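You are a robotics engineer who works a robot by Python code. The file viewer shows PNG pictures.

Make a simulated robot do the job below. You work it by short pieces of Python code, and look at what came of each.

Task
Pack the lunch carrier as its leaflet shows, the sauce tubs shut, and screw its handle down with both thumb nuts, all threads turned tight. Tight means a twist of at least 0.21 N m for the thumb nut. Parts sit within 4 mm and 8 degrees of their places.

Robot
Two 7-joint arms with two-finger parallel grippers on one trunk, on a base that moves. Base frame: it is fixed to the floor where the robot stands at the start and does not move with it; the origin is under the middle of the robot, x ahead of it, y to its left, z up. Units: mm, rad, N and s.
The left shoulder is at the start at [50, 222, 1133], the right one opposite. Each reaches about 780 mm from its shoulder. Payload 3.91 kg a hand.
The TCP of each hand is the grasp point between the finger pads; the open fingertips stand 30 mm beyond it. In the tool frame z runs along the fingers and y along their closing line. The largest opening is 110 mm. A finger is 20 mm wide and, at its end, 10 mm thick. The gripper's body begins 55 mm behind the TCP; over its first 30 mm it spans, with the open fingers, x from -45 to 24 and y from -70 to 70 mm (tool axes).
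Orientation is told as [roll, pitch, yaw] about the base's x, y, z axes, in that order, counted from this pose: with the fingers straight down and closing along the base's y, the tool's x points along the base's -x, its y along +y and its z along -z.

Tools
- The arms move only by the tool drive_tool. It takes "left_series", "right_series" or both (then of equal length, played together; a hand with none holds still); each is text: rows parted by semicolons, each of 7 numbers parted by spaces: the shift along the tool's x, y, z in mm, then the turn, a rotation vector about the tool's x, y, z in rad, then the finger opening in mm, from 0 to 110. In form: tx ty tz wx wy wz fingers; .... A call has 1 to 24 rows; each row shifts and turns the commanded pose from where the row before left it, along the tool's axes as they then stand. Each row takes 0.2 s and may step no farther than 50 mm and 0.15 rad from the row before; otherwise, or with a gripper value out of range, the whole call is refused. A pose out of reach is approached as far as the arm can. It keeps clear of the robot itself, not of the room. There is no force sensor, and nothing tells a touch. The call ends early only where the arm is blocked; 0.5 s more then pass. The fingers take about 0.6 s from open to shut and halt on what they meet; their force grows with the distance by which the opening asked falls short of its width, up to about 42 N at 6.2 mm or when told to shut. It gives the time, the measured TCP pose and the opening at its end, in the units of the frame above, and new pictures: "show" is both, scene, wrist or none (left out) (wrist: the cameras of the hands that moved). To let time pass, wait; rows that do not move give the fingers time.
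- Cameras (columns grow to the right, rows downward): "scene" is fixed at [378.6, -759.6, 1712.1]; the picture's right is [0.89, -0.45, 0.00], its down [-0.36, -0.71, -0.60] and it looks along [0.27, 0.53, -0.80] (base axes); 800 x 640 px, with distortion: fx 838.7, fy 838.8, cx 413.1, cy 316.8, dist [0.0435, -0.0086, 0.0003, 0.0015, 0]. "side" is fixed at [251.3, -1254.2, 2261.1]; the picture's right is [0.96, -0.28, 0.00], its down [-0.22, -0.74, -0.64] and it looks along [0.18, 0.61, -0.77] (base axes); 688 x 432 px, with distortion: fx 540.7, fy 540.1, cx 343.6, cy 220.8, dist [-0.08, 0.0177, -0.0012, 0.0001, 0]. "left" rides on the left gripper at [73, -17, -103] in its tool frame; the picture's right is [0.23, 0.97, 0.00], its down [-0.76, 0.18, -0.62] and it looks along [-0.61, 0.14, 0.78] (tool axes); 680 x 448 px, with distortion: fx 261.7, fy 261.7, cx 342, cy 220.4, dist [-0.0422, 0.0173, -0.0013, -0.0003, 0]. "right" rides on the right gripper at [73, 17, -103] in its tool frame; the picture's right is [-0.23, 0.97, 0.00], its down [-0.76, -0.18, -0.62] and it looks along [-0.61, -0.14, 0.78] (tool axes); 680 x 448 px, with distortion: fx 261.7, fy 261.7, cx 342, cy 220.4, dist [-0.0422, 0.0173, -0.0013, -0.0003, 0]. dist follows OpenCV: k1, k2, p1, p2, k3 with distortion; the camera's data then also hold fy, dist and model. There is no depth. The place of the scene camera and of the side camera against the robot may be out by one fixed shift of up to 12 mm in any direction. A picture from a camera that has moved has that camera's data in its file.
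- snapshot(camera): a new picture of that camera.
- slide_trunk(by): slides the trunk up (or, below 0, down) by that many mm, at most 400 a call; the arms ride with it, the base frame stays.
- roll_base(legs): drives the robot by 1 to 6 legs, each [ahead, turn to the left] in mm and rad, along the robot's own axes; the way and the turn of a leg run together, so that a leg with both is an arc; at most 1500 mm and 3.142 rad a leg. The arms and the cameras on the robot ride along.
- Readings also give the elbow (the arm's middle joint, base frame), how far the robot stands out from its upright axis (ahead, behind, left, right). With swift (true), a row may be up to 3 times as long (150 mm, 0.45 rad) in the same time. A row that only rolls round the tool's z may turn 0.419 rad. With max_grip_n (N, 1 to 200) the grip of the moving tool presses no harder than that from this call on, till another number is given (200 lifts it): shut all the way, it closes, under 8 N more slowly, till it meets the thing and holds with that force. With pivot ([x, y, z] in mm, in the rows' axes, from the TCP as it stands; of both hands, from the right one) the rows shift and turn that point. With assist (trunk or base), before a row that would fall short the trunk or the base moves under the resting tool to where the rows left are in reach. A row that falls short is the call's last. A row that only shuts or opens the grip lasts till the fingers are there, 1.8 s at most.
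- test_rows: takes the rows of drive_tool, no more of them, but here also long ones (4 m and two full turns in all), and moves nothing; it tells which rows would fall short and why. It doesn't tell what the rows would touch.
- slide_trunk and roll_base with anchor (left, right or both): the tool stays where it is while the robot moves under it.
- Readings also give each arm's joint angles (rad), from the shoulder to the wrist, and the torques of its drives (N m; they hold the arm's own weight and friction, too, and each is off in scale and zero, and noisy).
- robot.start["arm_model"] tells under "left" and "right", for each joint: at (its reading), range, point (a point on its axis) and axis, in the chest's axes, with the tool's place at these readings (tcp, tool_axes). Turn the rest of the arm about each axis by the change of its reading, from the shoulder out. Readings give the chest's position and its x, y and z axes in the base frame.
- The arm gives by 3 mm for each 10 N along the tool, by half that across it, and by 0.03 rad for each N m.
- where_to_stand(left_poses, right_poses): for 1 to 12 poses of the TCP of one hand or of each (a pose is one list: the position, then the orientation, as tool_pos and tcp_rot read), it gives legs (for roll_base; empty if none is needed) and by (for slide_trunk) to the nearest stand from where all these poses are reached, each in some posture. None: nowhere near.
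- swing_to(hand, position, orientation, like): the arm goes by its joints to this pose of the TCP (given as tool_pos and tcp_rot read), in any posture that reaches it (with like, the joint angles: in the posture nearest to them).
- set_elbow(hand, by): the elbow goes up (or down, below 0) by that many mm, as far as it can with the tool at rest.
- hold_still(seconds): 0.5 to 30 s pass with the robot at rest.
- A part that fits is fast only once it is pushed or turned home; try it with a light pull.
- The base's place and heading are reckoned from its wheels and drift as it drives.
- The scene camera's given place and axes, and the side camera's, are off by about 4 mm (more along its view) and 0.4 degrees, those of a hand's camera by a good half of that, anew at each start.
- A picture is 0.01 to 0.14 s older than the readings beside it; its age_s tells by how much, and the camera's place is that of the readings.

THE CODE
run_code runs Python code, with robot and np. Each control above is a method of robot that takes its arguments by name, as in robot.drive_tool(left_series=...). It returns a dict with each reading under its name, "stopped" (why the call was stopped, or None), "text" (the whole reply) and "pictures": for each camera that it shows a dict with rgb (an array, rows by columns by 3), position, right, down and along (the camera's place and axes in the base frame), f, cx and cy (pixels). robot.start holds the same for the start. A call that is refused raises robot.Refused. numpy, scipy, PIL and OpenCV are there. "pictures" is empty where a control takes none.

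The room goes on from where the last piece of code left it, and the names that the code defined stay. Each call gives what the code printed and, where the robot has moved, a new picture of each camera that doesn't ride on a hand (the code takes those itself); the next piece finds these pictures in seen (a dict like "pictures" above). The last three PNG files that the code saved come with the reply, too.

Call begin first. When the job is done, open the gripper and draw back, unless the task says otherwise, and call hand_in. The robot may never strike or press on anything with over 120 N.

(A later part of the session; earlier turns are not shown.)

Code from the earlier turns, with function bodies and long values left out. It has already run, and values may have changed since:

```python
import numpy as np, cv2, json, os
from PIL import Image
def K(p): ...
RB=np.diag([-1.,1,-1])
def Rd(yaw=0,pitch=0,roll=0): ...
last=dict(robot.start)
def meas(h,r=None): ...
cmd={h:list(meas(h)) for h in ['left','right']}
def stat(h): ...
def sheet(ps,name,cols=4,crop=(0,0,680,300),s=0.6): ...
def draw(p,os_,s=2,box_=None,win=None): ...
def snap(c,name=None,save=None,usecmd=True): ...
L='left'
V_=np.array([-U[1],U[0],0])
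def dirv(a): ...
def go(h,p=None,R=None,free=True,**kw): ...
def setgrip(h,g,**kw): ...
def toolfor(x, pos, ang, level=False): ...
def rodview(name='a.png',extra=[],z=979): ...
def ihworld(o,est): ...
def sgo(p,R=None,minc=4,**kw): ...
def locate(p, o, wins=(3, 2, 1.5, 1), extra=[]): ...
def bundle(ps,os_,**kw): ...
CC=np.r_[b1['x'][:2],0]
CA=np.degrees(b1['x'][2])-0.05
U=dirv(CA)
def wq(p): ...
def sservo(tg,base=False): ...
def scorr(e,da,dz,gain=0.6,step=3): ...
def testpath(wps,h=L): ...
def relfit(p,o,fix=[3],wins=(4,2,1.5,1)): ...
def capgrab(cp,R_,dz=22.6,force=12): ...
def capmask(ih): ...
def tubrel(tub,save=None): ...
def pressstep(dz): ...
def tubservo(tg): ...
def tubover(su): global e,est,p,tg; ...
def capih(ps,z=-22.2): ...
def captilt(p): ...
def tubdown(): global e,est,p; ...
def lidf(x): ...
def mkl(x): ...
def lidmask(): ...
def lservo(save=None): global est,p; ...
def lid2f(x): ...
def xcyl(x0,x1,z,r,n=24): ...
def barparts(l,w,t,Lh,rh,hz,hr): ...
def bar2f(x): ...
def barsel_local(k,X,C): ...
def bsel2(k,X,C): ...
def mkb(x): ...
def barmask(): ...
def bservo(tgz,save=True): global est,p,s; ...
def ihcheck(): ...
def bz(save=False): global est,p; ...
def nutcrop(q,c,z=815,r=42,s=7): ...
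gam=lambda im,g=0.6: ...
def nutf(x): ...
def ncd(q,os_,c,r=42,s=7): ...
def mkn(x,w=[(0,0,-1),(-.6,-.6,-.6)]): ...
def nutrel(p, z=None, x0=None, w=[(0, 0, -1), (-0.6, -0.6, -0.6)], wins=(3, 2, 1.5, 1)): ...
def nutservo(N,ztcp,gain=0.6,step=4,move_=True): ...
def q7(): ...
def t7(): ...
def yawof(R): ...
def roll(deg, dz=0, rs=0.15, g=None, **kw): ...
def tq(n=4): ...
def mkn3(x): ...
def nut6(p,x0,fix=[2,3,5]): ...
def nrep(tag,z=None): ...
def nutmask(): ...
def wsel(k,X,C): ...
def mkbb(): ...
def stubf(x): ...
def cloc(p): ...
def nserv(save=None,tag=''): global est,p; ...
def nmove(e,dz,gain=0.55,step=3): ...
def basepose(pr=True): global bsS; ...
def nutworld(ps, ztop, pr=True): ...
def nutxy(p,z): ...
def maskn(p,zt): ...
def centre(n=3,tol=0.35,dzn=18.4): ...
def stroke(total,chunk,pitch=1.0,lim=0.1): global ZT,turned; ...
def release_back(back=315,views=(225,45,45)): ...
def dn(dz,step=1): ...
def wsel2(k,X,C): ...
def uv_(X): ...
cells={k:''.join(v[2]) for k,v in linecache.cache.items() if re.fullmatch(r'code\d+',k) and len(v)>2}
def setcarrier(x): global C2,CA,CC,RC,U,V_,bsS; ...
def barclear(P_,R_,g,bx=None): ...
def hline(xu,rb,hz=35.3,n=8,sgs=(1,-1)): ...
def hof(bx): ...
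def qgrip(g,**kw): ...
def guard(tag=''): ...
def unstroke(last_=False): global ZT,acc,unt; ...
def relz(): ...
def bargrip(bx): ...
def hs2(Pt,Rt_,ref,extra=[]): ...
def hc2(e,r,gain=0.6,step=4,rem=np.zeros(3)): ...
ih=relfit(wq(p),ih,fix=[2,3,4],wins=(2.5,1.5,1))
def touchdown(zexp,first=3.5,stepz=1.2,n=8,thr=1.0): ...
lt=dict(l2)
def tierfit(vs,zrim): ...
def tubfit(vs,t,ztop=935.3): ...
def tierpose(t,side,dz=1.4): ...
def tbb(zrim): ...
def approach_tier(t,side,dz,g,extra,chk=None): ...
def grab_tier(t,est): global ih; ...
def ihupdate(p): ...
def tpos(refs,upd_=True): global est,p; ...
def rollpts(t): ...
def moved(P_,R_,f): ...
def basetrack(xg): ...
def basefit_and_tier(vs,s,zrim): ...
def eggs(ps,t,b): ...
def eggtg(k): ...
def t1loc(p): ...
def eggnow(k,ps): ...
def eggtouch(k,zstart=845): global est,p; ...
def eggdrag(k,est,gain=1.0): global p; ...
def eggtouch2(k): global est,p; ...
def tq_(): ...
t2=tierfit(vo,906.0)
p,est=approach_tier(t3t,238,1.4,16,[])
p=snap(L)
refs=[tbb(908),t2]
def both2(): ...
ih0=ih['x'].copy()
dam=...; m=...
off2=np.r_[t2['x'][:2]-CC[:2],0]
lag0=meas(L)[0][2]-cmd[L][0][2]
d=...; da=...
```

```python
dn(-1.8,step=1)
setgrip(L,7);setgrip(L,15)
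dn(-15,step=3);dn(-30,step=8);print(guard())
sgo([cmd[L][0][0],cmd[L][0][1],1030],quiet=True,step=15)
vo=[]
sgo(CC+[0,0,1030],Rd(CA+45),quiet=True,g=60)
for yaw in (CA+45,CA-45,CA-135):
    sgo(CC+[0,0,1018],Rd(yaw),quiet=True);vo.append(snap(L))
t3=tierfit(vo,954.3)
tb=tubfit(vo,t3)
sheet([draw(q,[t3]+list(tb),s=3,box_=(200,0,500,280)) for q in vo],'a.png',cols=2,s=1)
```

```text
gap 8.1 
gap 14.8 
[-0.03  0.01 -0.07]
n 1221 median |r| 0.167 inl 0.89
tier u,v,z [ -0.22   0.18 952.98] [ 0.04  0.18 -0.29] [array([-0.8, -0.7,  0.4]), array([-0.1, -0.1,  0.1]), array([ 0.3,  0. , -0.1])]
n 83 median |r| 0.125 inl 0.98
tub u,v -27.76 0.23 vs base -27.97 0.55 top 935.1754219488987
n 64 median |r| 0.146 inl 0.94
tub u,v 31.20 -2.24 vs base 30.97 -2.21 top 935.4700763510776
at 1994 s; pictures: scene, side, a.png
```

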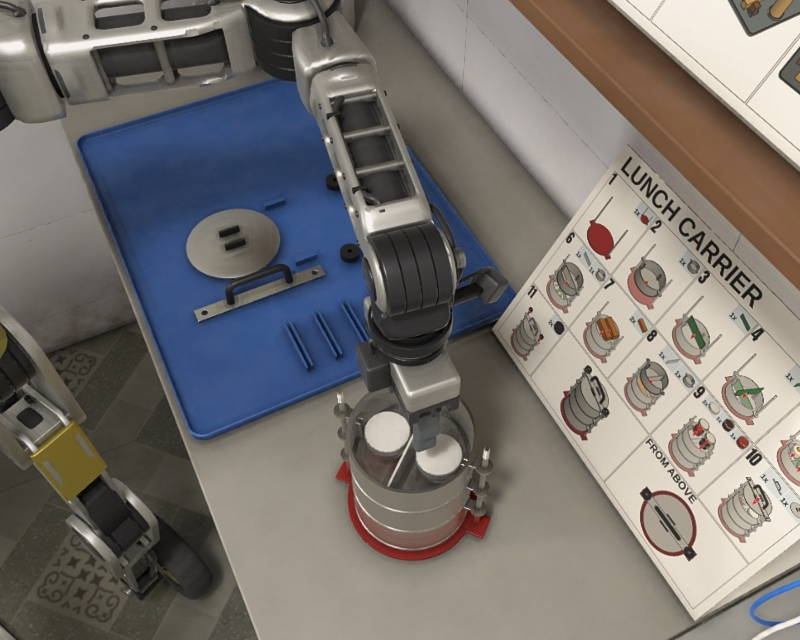

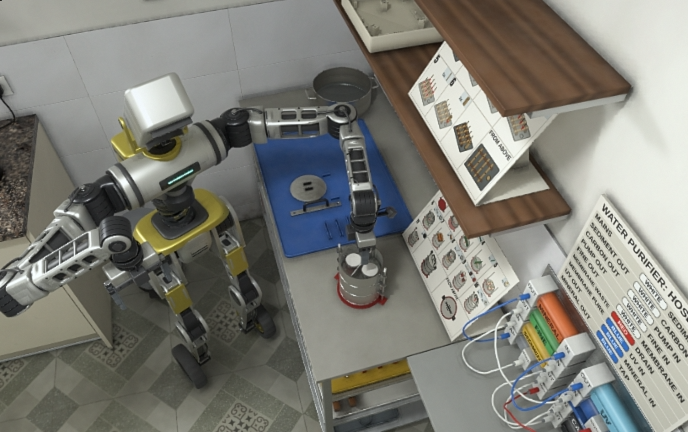

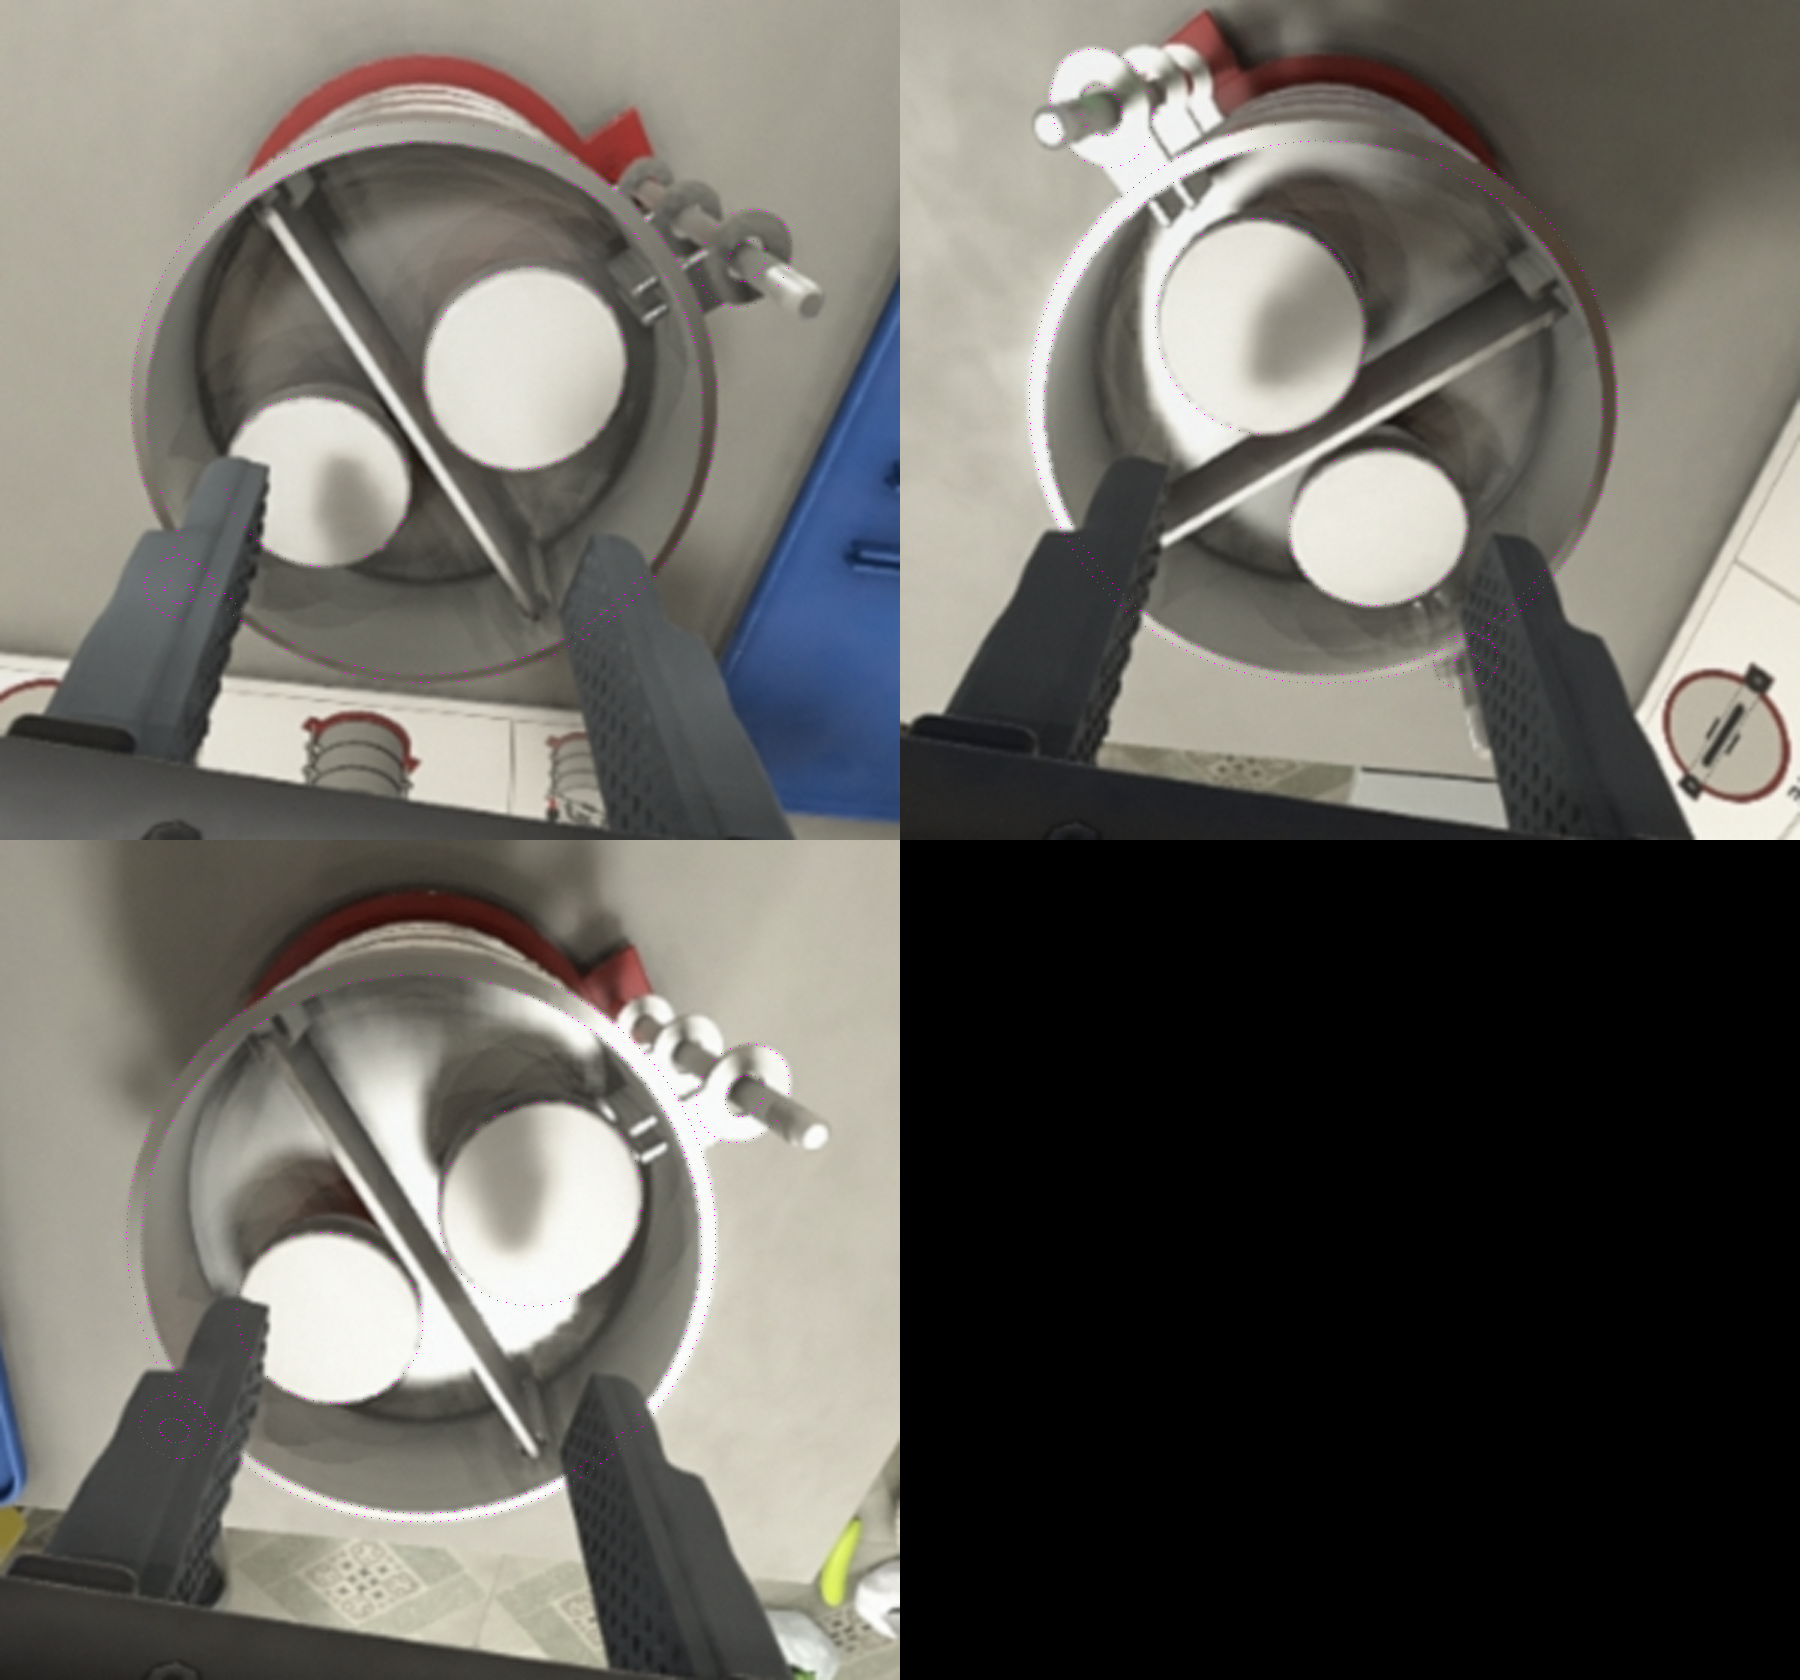

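```python
c3=np.r_[t3['x'][:2],0];a3=np.degrees(t3['x'][5])
def t3loc(p): return locate(p,t3,extra=[tbb(955)])
def tubtg(k):
    su=(-1,1)[k];return 0.5*(c3+30*su*dirv(a3))+0.5*(CC+30*su*U)
def tubnow(k,ps):
    o=dict(tb[k]);o['x']=tb[k]['x'].copy();o['fix']=[2,3];bundle(ps,[o],wins=(4,2,1.5,1),poses=False,verbose=False);tb[k]=o
    d=o['x'][:3]-c3;print('tub',k,'u,v %.1f %.1f'%(d@dirv(a3),d@dirv(a3+90)),'to go',(tubtg(k)-o['x'][:3])[:2]);return o
def tubtouch(k,zc=935.3):
    global p,est
    Pg=np.r_[tb[k]['x'][:2],30]
    sgo(Pg+[0,0,985],quiet=True,step=15,free=False,minc=8)
    p=snap(L);est=t3loc(p)
    for z in (955,zc+5):
        e=est[0]-Pg;sgo(cmd[L][0]-0.7*e*[1,1,0]-[0,0,e[2]-z],quiet=True,step=6,free=False,minc=8);p=snap(L);est=t3loc(p);print('  tip',est[0]-Pg)
    d0=est[0][2]-cmd[L][0][2];out=[]
    for i in range(10):
        dn(0.8,step=0.8);p=snap(L);est=t3loc(p);lag=est[0][2]-cmd[L][0][2]-d0;out.append((round(est[0][2]-30,2).item(),round(lag,2).item()))
        if (lag>1.0 and est[0][2]-30<zc+1.2) or lag>1.8 or est[0][2]-30<zc-1.7: break
    print(out);return est
def tubdrag(k,est,gain=0.8):
    global p
    dlt=(tubtg(k)-tb[k]['x'][:3])*[1,1,0]*gain;e0=est[0].copy()
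    dn(-0.3);go(L,cmd[L][0]+dlt*0.9,free=False,quiet=True,step=0.8)
    for i in range(2):
        p=snap(L);est=t3loc(p);rem=(e0+dlt-est[0])*[1,1,0];print('  moved',est[0]-e0,'lag z %.2f'%(est[0][2]-cmd[L][0][2]))
        if rem@dlt/np.linalg.norm(dlt)<0.5: break
        go(L,cmd[L][0]+rem*0.7,free=False,quiet=True,step=0.8)
    dn(-3,step=1);dn(-55,step=10)
    p=snap(L);t3loc(p);tb[k]['x'][:2]+=dlt[:2]*0.7;tubnow(k,[p]);print(guard())
tb=list(tb)
sgo(np.r_[tb[1]['x'][:2],1030],Rd(CA-180),quiet=True,g=0)
est=tubtouch(1)
```

```text
tip [  0.29   0.13 955.03]
  tip [  0.01  -0.06 940.78]
[(939.55, -0.43), (938.53, -0.65), (937.5, -0.88), (937.31, -0.27), (936.44, -0.34), (935.99, 0.01), (935.73, 0.55), (935.65, 1.27)]
at 2003 s; pictures: scene, side
```

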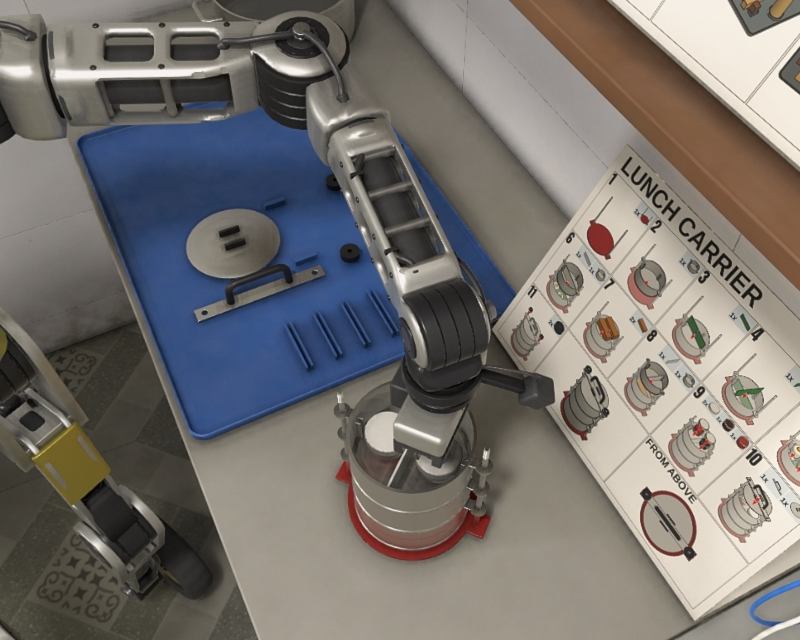

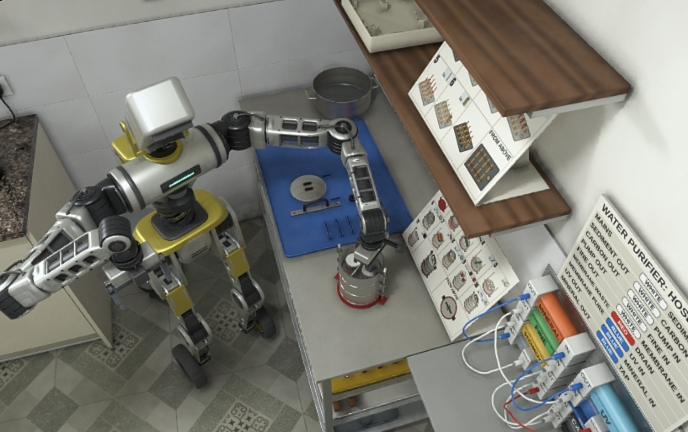

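```python
tubdrag(1,est,0.8)
sgo([cmd[L][0][0],cmd[L][0][1],1030],quiet=True)
sgo(np.r_[tb[0]['x'][:2],1030],Rd(CA),quiet=True,g=0)
est=tubtouch(0)
```

```text
moved [-0.01  1.36  0.06] lag z 2.44
  moved [0.96 2.16 0.1 ] lag z 2.49
tub 1 u,v 30.6 0.6 to go [-0.81 -0.02]
[-0.02  0.03 -0.05]
  tip [ -0.49   0.49 955.41]
  tip [  0.48   0.15 939.95]
[(939.16, 0.01), (938.86, 0.51), (938.12, 0.57), (936.97, 0.21), (936.22, 0.27), (935.94, 0.79), (935.92, 1.57)]
at 2022 s; pictures: scene, side
```

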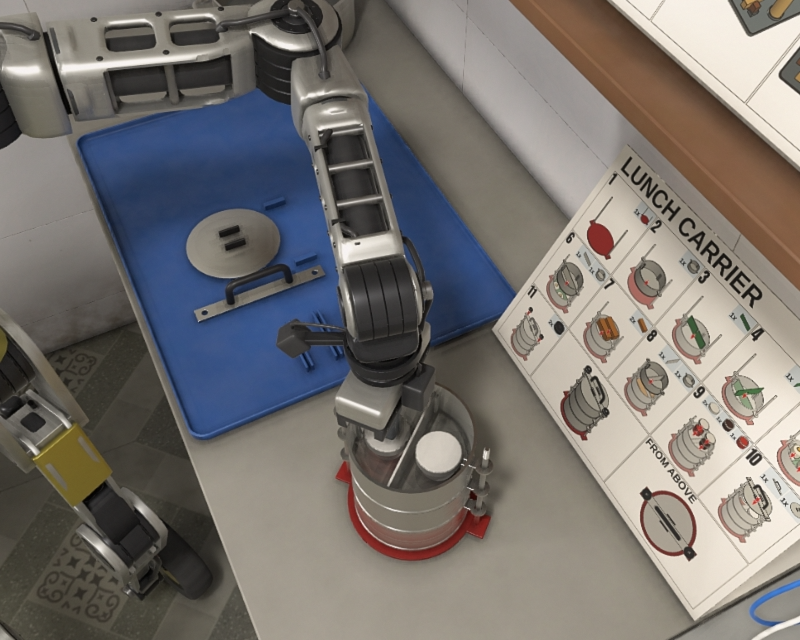

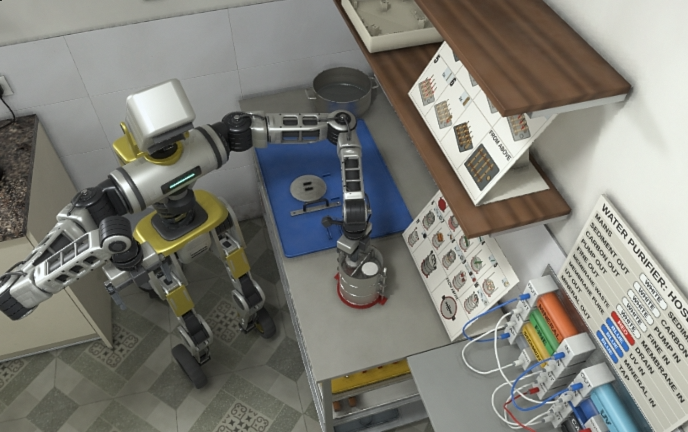

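```python
tubdrag(0,est,0.75)
sgo([cmd[L][0][0],cmd[L][0][1],1030],quiet=True)
vo=[]
sgo(CC+[0,0,1030],Rd(CA+45),quiet=True,g=80)
for yaw in (CA+45,CA-45,CA-135):
    sgo(CC+[0,0,1018],Rd(yaw),quiet=True);vo.append(snap(L))
t3=tierfit(vo,954.0)
tb=tubfit(vo,t3)
s=snap('scene')
sheet([draw(q,[t3]+list(tb),s=3,box_=(200,0,500,280)) for q in vo],'a.png',cols=2,s=1)
```

```text
moved [-0.6   0.14  0.04] lag z 2.29
  moved [-1.26  0.96  0.06] lag z 2.31
tub 0 u,v -29.8 -0.1 to go [-0.11  0.01]
[-0.03  0.02 -0.05]
n 1298 median |r| 0.183 inl 0.87
tier u,v,z [ -0.43   0.08 953.1 ] [ 0.06  0.06 -0.21] [array([-0.3, -0.3,  0.1]), array([ 0.1,  0.7, -0. ]), array([0.4, 0.6, 0.1])]
n 87 median |r| 0.143 inl 0.94
tub u,v -29.76 0.17 vs base -30.20 0.36 top 935.2499958160687
n 80 median |r| 0.138 inl 0.95
tub u,v 30.11 0.12 vs base 29.67 0.09 top 935.4285184186668
at 2035 s; pictures: scene, side, a.png
```

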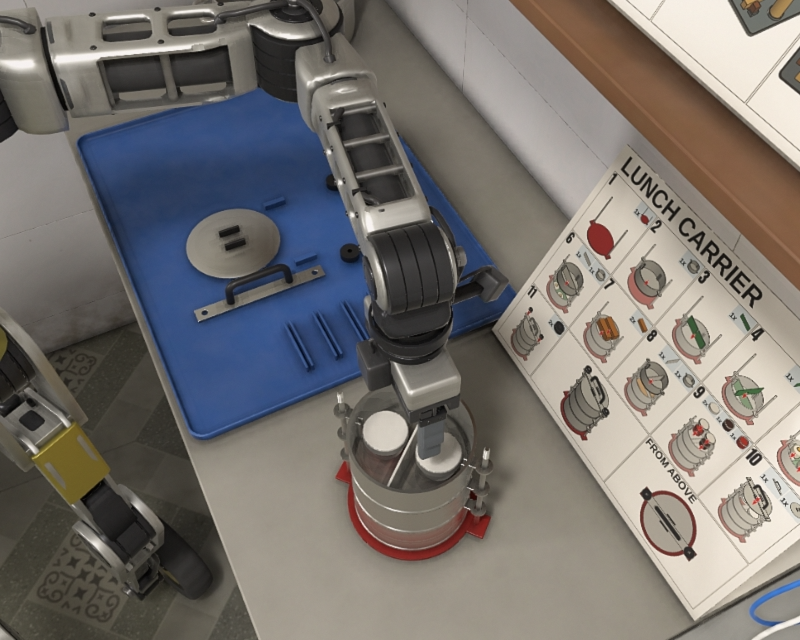

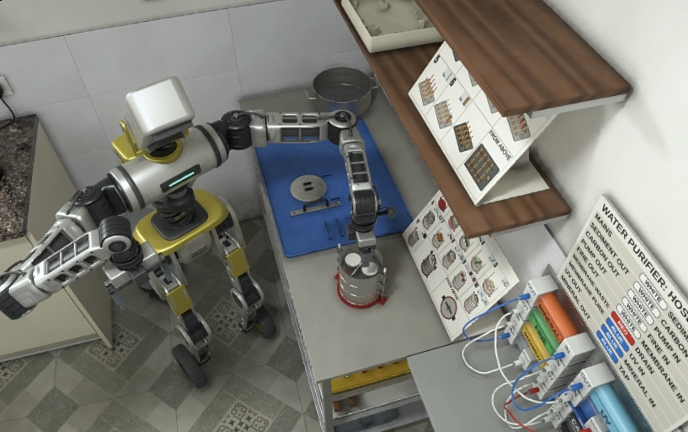

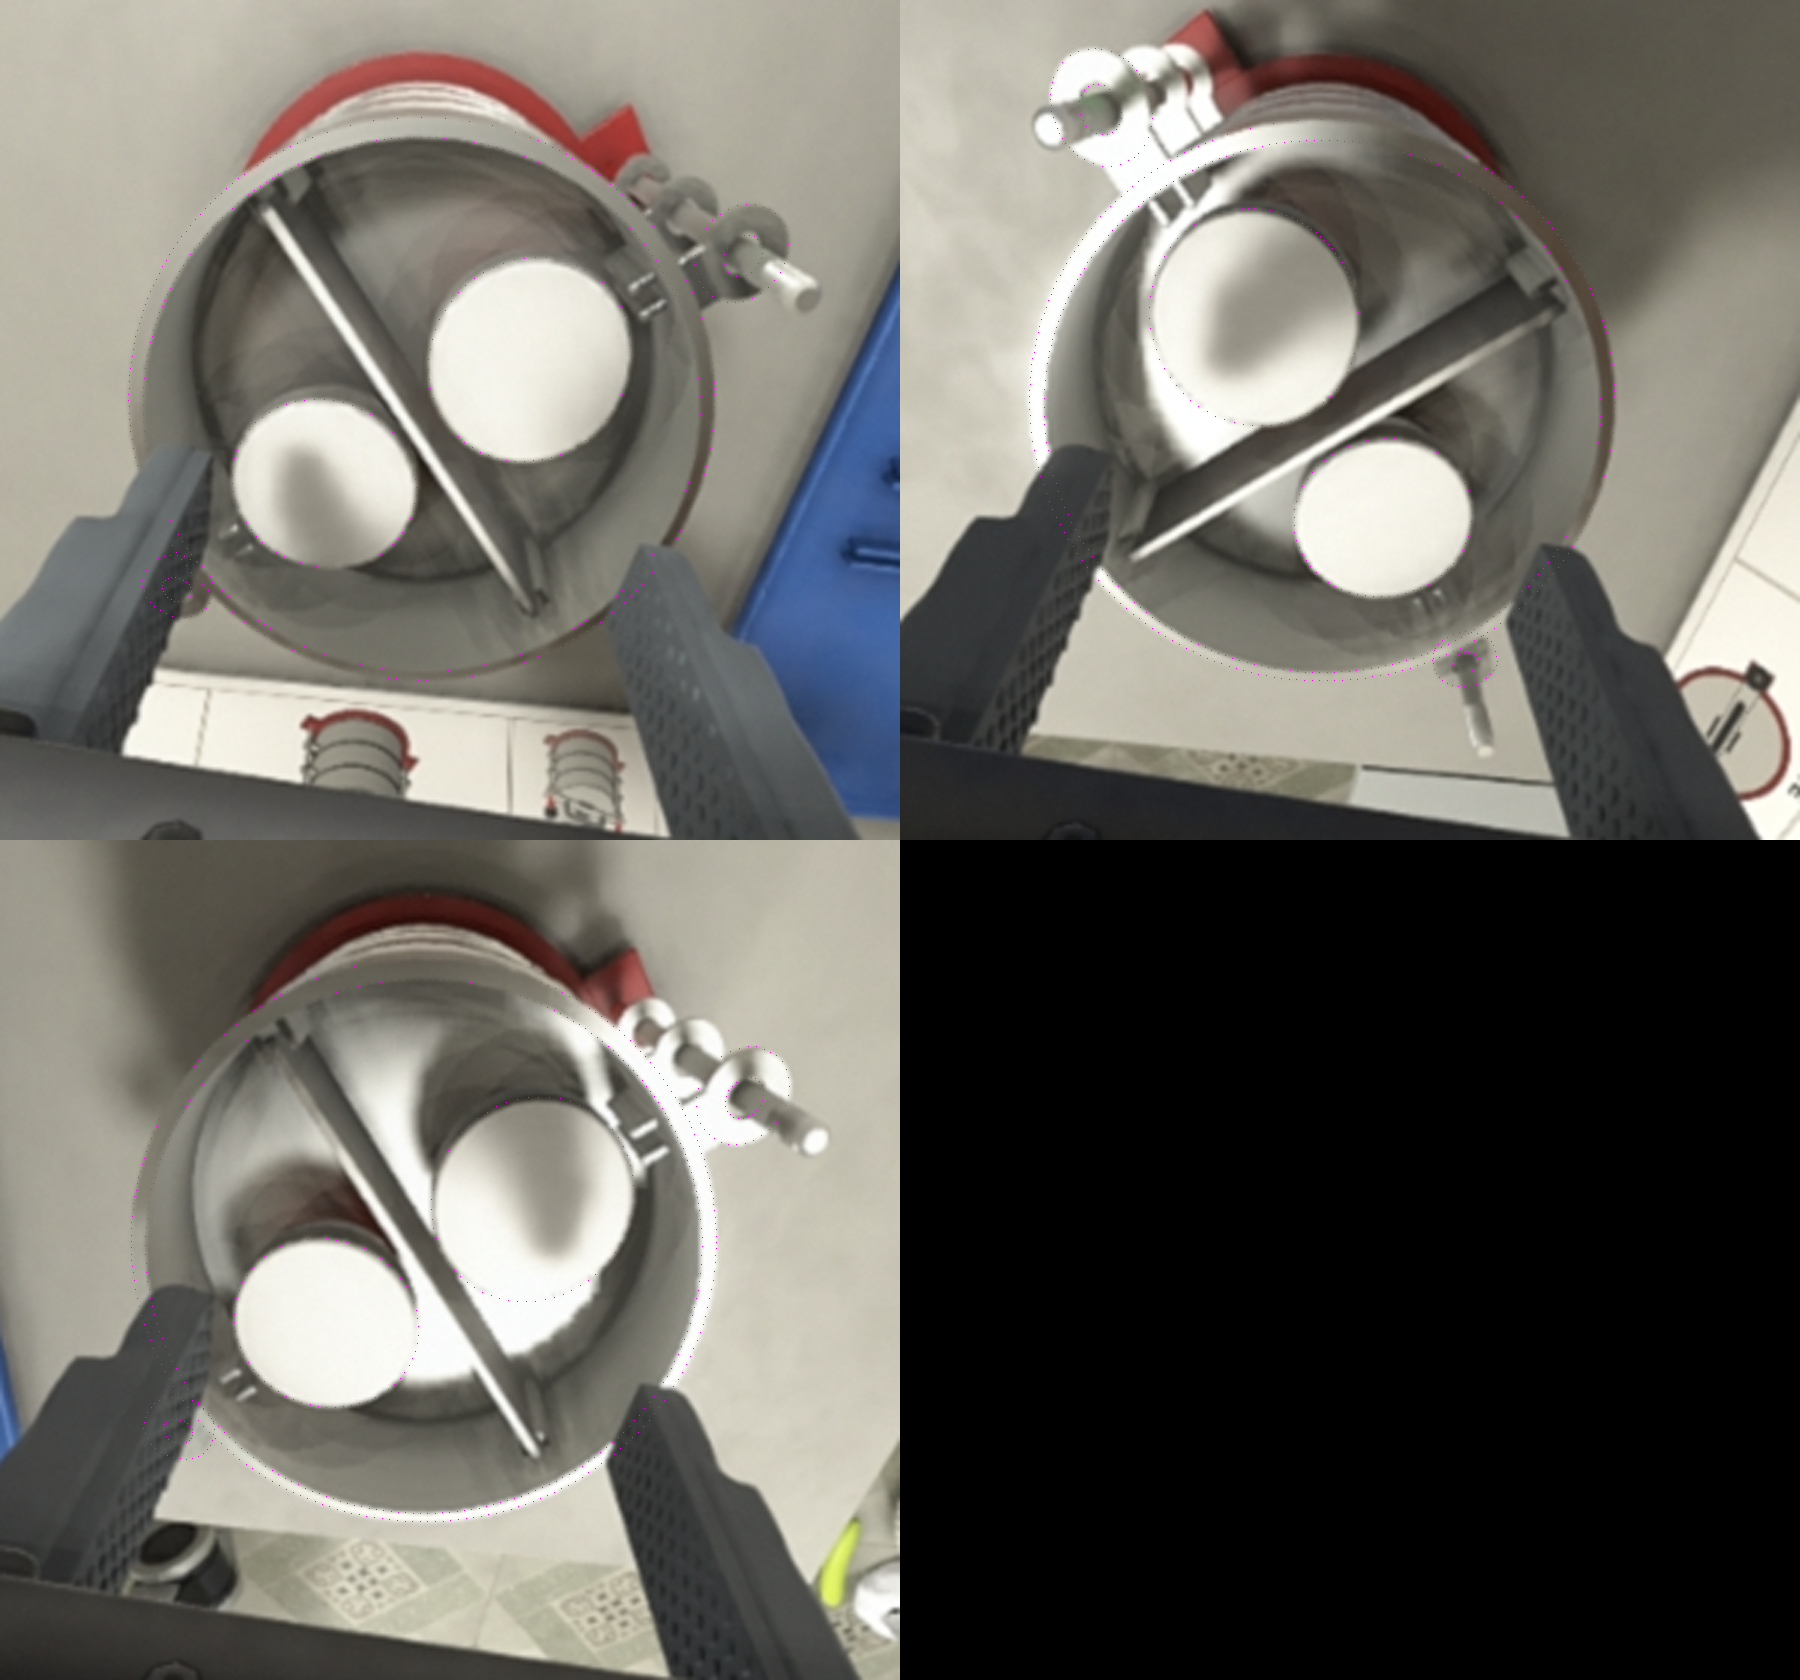

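```python
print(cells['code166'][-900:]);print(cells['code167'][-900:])
path=[(np.array([590,-380,1055.]),Rd(-100)),(np.array([640,-200,1050.]),Rd(-60)),(np.array([640,-40,990.]),Rd(-35)),(np.array([516,66,900.]),Rd(-1.3))]
print(testpath(path+[(np.array([516,66,845.]),Rd(-1.3))]))
for P_,R_ in path: sgo(P_,R_,quiet=True,step=25,rstep=0.1,g=46);print(np.array(last['left_joint angles']))
p=snap(L);bundle([p],[lt],wins=(4,3,2,1.5,1),poses=False);print(lt['x'][:3],np.degrees(lt['x'][5]))
Pl=np.r_[lt['x'][:2],lt['x'][2]+36.0];Rl=Rd(np.degrees(lt['x'][5]))
sgo(Pl+[0,0,25],Rl,quiet=True,step=10,free=False)
p,e,r,est=hs2(Pl,Rl,lt);hc2(e,r,0.7,5,rem=[0,0,8])
p,e,r,est=hs2(Pl,Rl,lt);hc2(e,r,0.5,3)
p,e,r,est=hs2(Pl,Rl,lt)
Image.fromarray(draw(p,[lt],s=3,box_=(190,0,510,300))).save('a.png')
```

```text
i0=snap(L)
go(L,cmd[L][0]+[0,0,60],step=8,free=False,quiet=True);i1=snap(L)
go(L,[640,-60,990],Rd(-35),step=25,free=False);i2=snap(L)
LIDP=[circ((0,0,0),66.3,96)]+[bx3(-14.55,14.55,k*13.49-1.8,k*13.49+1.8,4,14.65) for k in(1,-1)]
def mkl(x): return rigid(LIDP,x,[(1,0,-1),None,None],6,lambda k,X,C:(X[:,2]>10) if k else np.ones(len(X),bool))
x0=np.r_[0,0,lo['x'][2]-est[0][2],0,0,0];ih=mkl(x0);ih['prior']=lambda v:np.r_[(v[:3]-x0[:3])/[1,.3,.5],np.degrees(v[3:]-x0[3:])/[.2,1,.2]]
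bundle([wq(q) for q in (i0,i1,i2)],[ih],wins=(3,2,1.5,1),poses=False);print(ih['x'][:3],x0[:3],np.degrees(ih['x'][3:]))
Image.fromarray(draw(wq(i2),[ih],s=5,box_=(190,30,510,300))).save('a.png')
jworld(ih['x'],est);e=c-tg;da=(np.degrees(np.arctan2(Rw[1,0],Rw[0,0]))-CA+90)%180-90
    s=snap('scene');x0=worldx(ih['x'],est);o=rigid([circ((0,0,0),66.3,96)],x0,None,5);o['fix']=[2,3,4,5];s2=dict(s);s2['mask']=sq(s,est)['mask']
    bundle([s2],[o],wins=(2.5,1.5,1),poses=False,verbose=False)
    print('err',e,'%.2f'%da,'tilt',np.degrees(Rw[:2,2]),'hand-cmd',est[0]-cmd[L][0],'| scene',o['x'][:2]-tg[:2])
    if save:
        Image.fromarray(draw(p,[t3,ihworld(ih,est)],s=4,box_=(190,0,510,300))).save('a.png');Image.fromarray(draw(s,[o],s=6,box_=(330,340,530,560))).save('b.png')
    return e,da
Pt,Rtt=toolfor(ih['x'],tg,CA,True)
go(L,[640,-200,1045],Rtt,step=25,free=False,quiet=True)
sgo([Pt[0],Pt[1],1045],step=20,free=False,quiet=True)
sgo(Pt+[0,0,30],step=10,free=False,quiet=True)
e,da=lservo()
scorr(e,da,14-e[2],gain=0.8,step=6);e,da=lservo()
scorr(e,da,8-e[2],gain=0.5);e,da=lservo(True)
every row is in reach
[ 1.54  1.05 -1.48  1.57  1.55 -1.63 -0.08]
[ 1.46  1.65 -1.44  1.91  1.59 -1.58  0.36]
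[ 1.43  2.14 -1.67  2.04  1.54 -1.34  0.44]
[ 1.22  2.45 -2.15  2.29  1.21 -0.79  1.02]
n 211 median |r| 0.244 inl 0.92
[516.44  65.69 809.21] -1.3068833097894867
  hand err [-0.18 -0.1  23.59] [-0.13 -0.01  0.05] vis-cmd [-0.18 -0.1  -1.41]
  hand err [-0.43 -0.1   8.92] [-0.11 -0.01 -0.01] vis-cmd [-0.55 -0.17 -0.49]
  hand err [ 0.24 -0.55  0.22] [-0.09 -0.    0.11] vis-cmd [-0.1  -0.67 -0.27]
at 2048 s; pictures: scene, side, a.png
```

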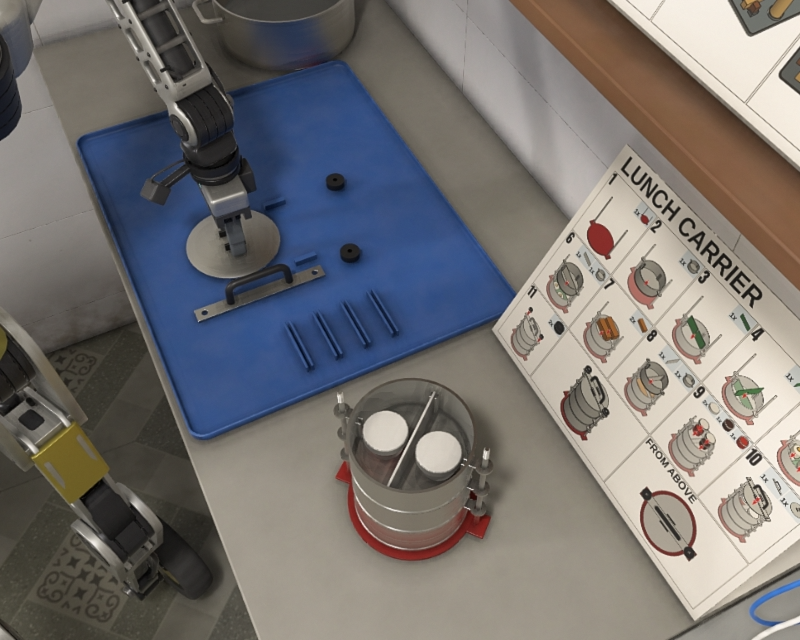

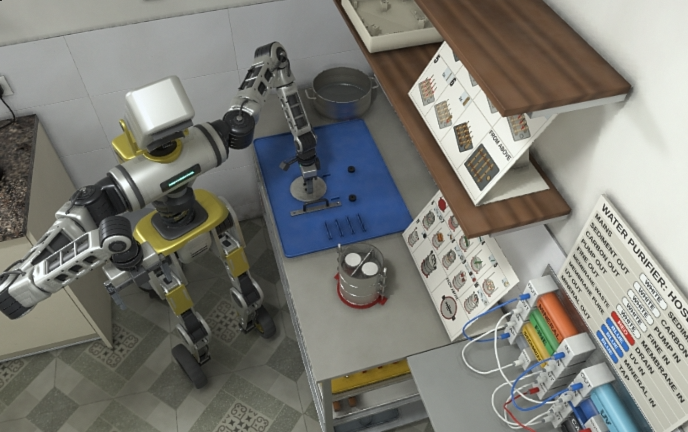

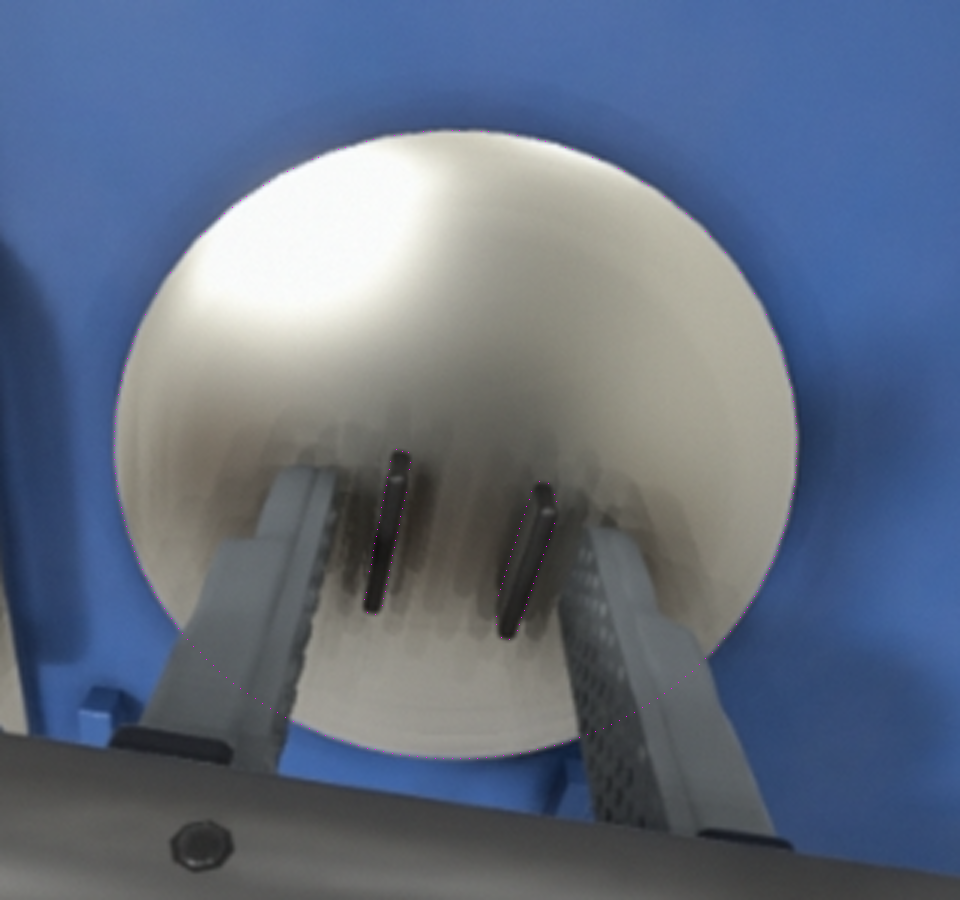

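```python
setgrip(L,36);setgrip(L,0,max_grip_n=20)
F=est[1]@RB;x0=np.r_[F.T@(lt['x'][:3]-est[0]),0,0,0];x0[1]=0;print(x0)
i0=snap(L)
dn(-6,step=2);dn(-54,step=8);i1=snap(L)
go(L,[640,-40,990],Rd(-35),step=25,free=False,quiet=True);i2=snap(L);print(np.array(last['left_joint angles']))
ih=mkl(x0);ih['prior']=(lambda x0:lambda v:np.r_[(v[:3]-x0[:3])/[1,.3,.5],np.degrees(v[3:]-x0[3:])/[.2,1,.2]])(x0.copy())
bundle([wq(q) for q in (i0,i1,i2)],[ih],wins=(3,2,1.5,1),poses=False);print(ih['x'][:3],x0[:3],np.degrees(ih['x'][3:]),last['left_finger_gap'])
tg=np.r_[0.6*t3['x'][:2]+0.4*CC[:2],956.0]
Pt,Rtt=toolfor(ih['x'],tg,CA,True);print(Pt)
go(L,[640,-200,1050],Rtt,step=25,free=False,quiet=True);print(np.array(last['left_joint angles']))
sgo([Pt[0],Pt[1],1050],step=20,free=False,quiet=True);print(np.array(last['left_joint angles']))
print(testpath([(Pt-[0,0,5],Rtt)]))
e,da=lservo(True)
```

```text
gap 35.7 
gap 30.2 
[ -0.25   0.   -36.22   0.     0.     0.  ]
[ 0.93  2.14 -1.44  2.04  1.7  -1.04  0.43]
n 507 median |r| 0.094 inl 0.97
[ -0.1    0.26 -35.89] [ -0.25   0.   -36.22] [ 0.16 -0.01  0.02] 30.2
[ 565.26 -393.72  991.89]
[ 0.93  1.67 -0.94  1.9   1.62 -1.53  0.51]
[ 1.18  0.93 -0.98  1.59  1.34 -1.83  0.82]
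every row is in reach
err [-0.2   0.64 60.28] 0.14 tilt [0.02 0.3 ] hand-cmd [-0.19  0.82  2.17] | scene [-0.22  0.38]
at 2059 s; pictures: scene, side, a.png, b.png
```

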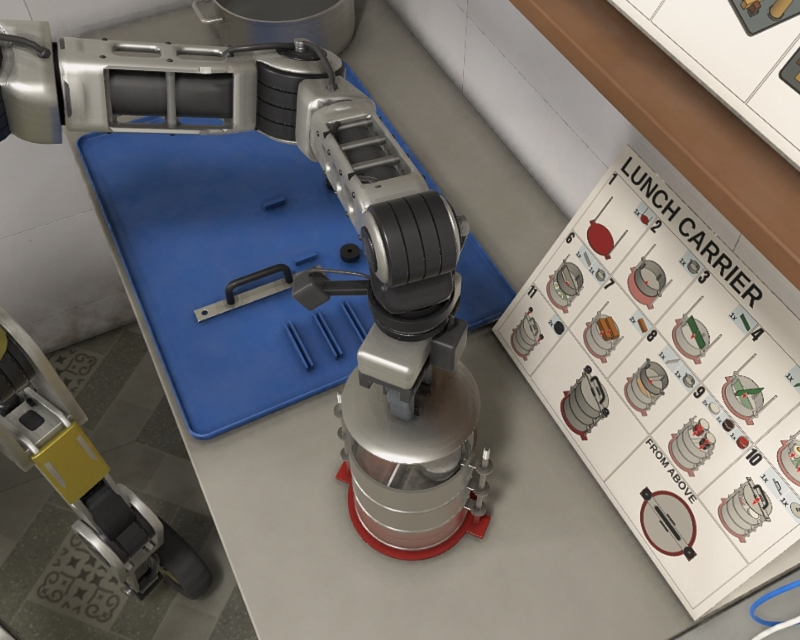

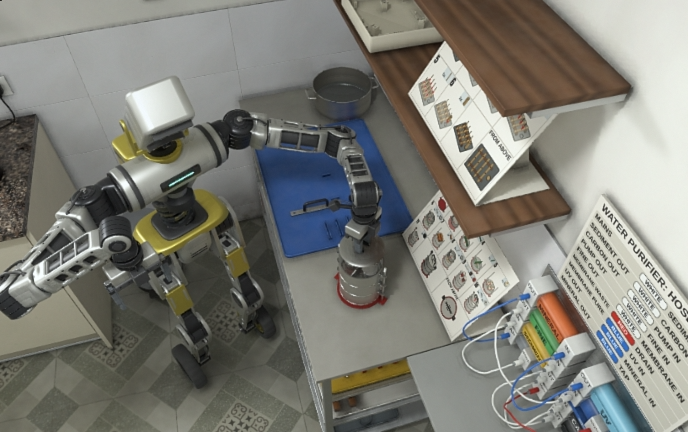

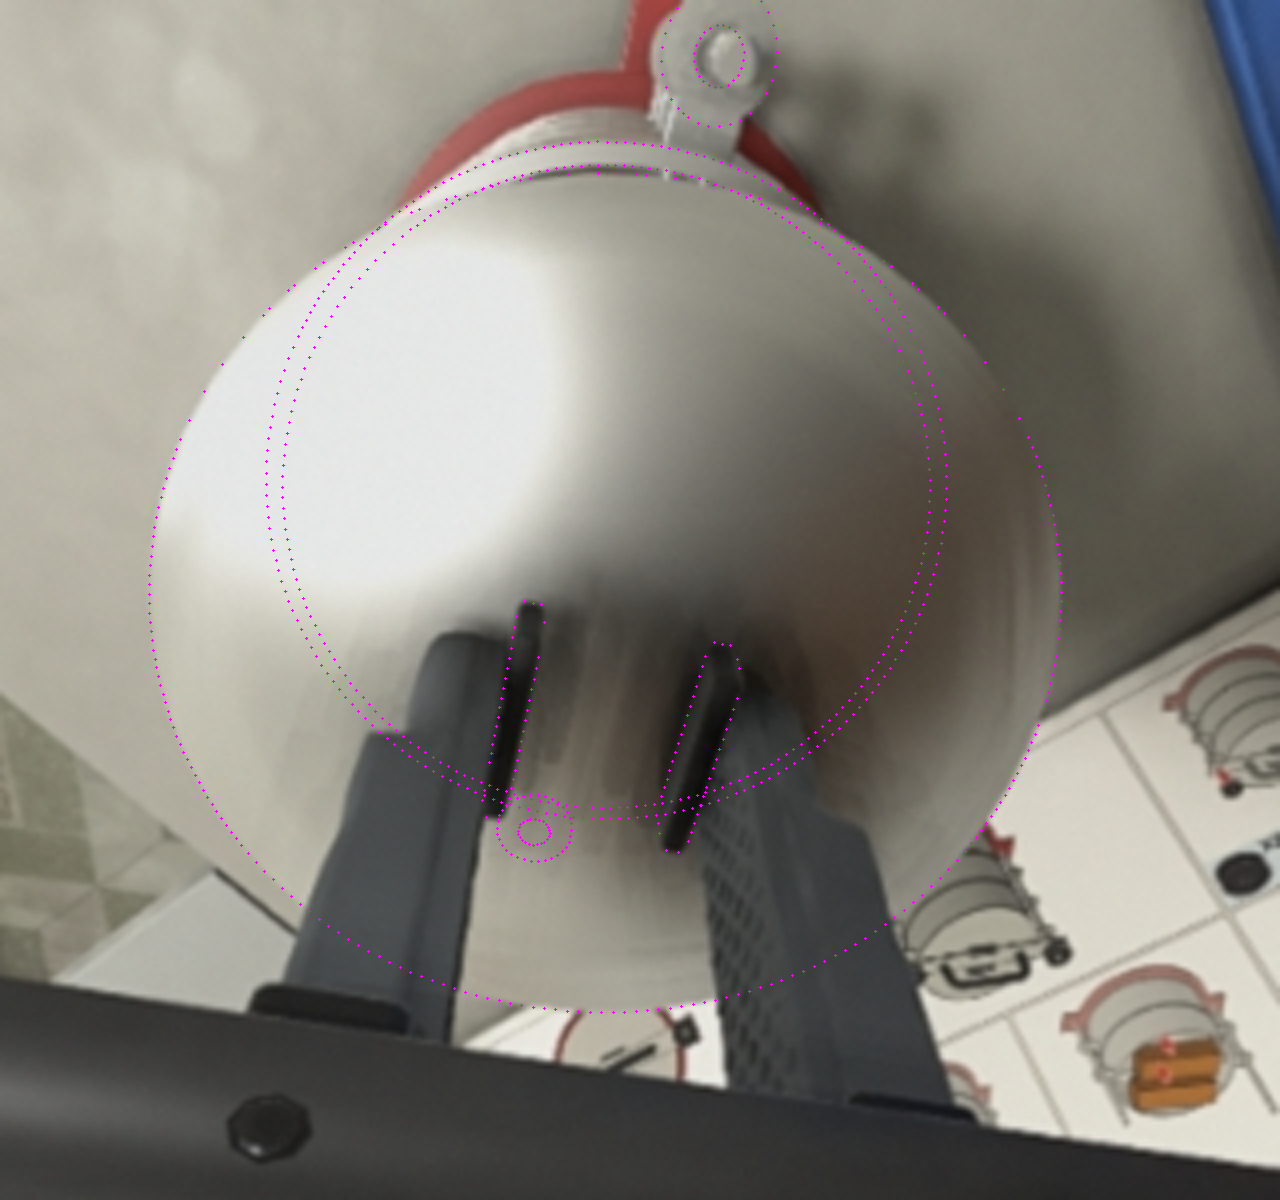

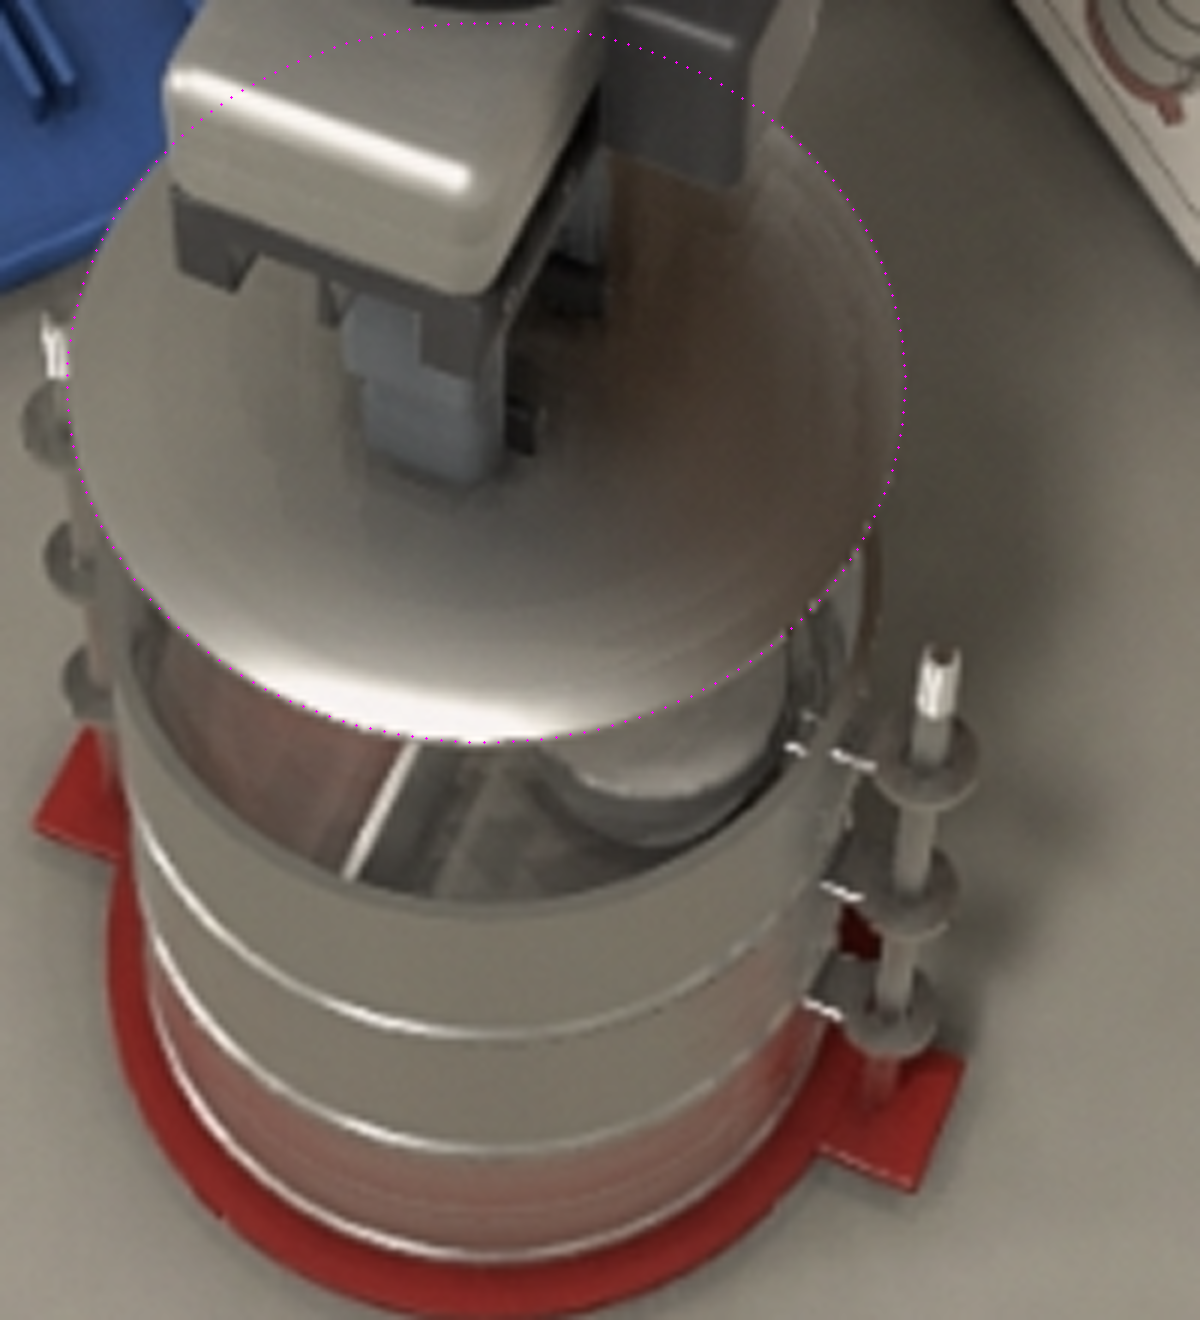

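```python
for z,gn,st in ((32,0.6,8),(14,0.6,5),(8,0.5,3),(5,0.4,1.5)):
    scorr(e,da,z-e[2],gain=gn,step=st);e,da=lservo()
lag0=est[0][2]-cmd[L][0][2]
for i in range(7):
    scorr(e,0,-1.3,gain=0.3*(e[2]>3.2),step=1.3);e,da=lservo(True);lag=est[0][2]-cmd[L][0][2]-lag0;print('   lag %.2f'%lag,'lid z %.2f'%(e[2]+956),guard())
    if lag>1.2: break
```

```text
err [ 0.29  0.54 31.44] 0.08 tilt [0.07 0.26] hand-cmd [0.21 1.09 1.61] | scene [0.41 0.21]
err [-0.32 -0.07 13.98] 0.14 tilt [0.05 0.25] hand-cmd [-0.24  0.79  1.59] | scene [-0.31 -0.38]
err [ 0.71 -0.67  8.22] 0.08 tilt [0.06 0.28] hand-cmd [0.63 0.18 1.82] | scene [ 0.92 -0.58]
err [0.97 0.22 4.49] 0.14 tilt [0.11 0.33] hand-cmd [1.21 0.83 1.31] | scene [1.05 0.11]
err [-0.44  0.18  3.12] 0.06 tilt [0.08 0.29] hand-cmd [0.07 0.83 1.23] | scene [-0.16  0.17]
   lag -0.08 lid z 959.12 [-0.01  0.02 -0.06]
err [-0.36  0.4   1.87] 0.16 tilt [0.06 0.27] hand-cmd [0.15 1.04 1.29] | scene [-0.16  0.5 ]
   lag -0.02 lid z 957.87 [-0.02  0.02 -0.04]
err [-0.27  0.4   0.86] 0.18 tilt [0.08 0.24] hand-cmd [0.24 1.03 1.58] | scene [-0.16  0.56]
   lag 0.27 lid z 956.86 [-0.02  0.02 -0.04]
err [-0.22  0.41  0.31] 0.18 tilt [0.08 0.24] hand-cmd [0.3  1.03 2.33] | scene [-0.08  0.71]
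   lag 1.02 lid z 956.31 [-0.01  0.01 -0.07]
err [-0.29  0.44 -0.23] 0.17 tilt [-0.01  0.  ] hand-cmd [0.17 0.91 3.08] | scene [-0.1   0.94]
   lag 1.77 lid z 955.77 [-0.02 -0.   -0.08]
at 2065 s; pictures: scene, side, a.png, b.png
```

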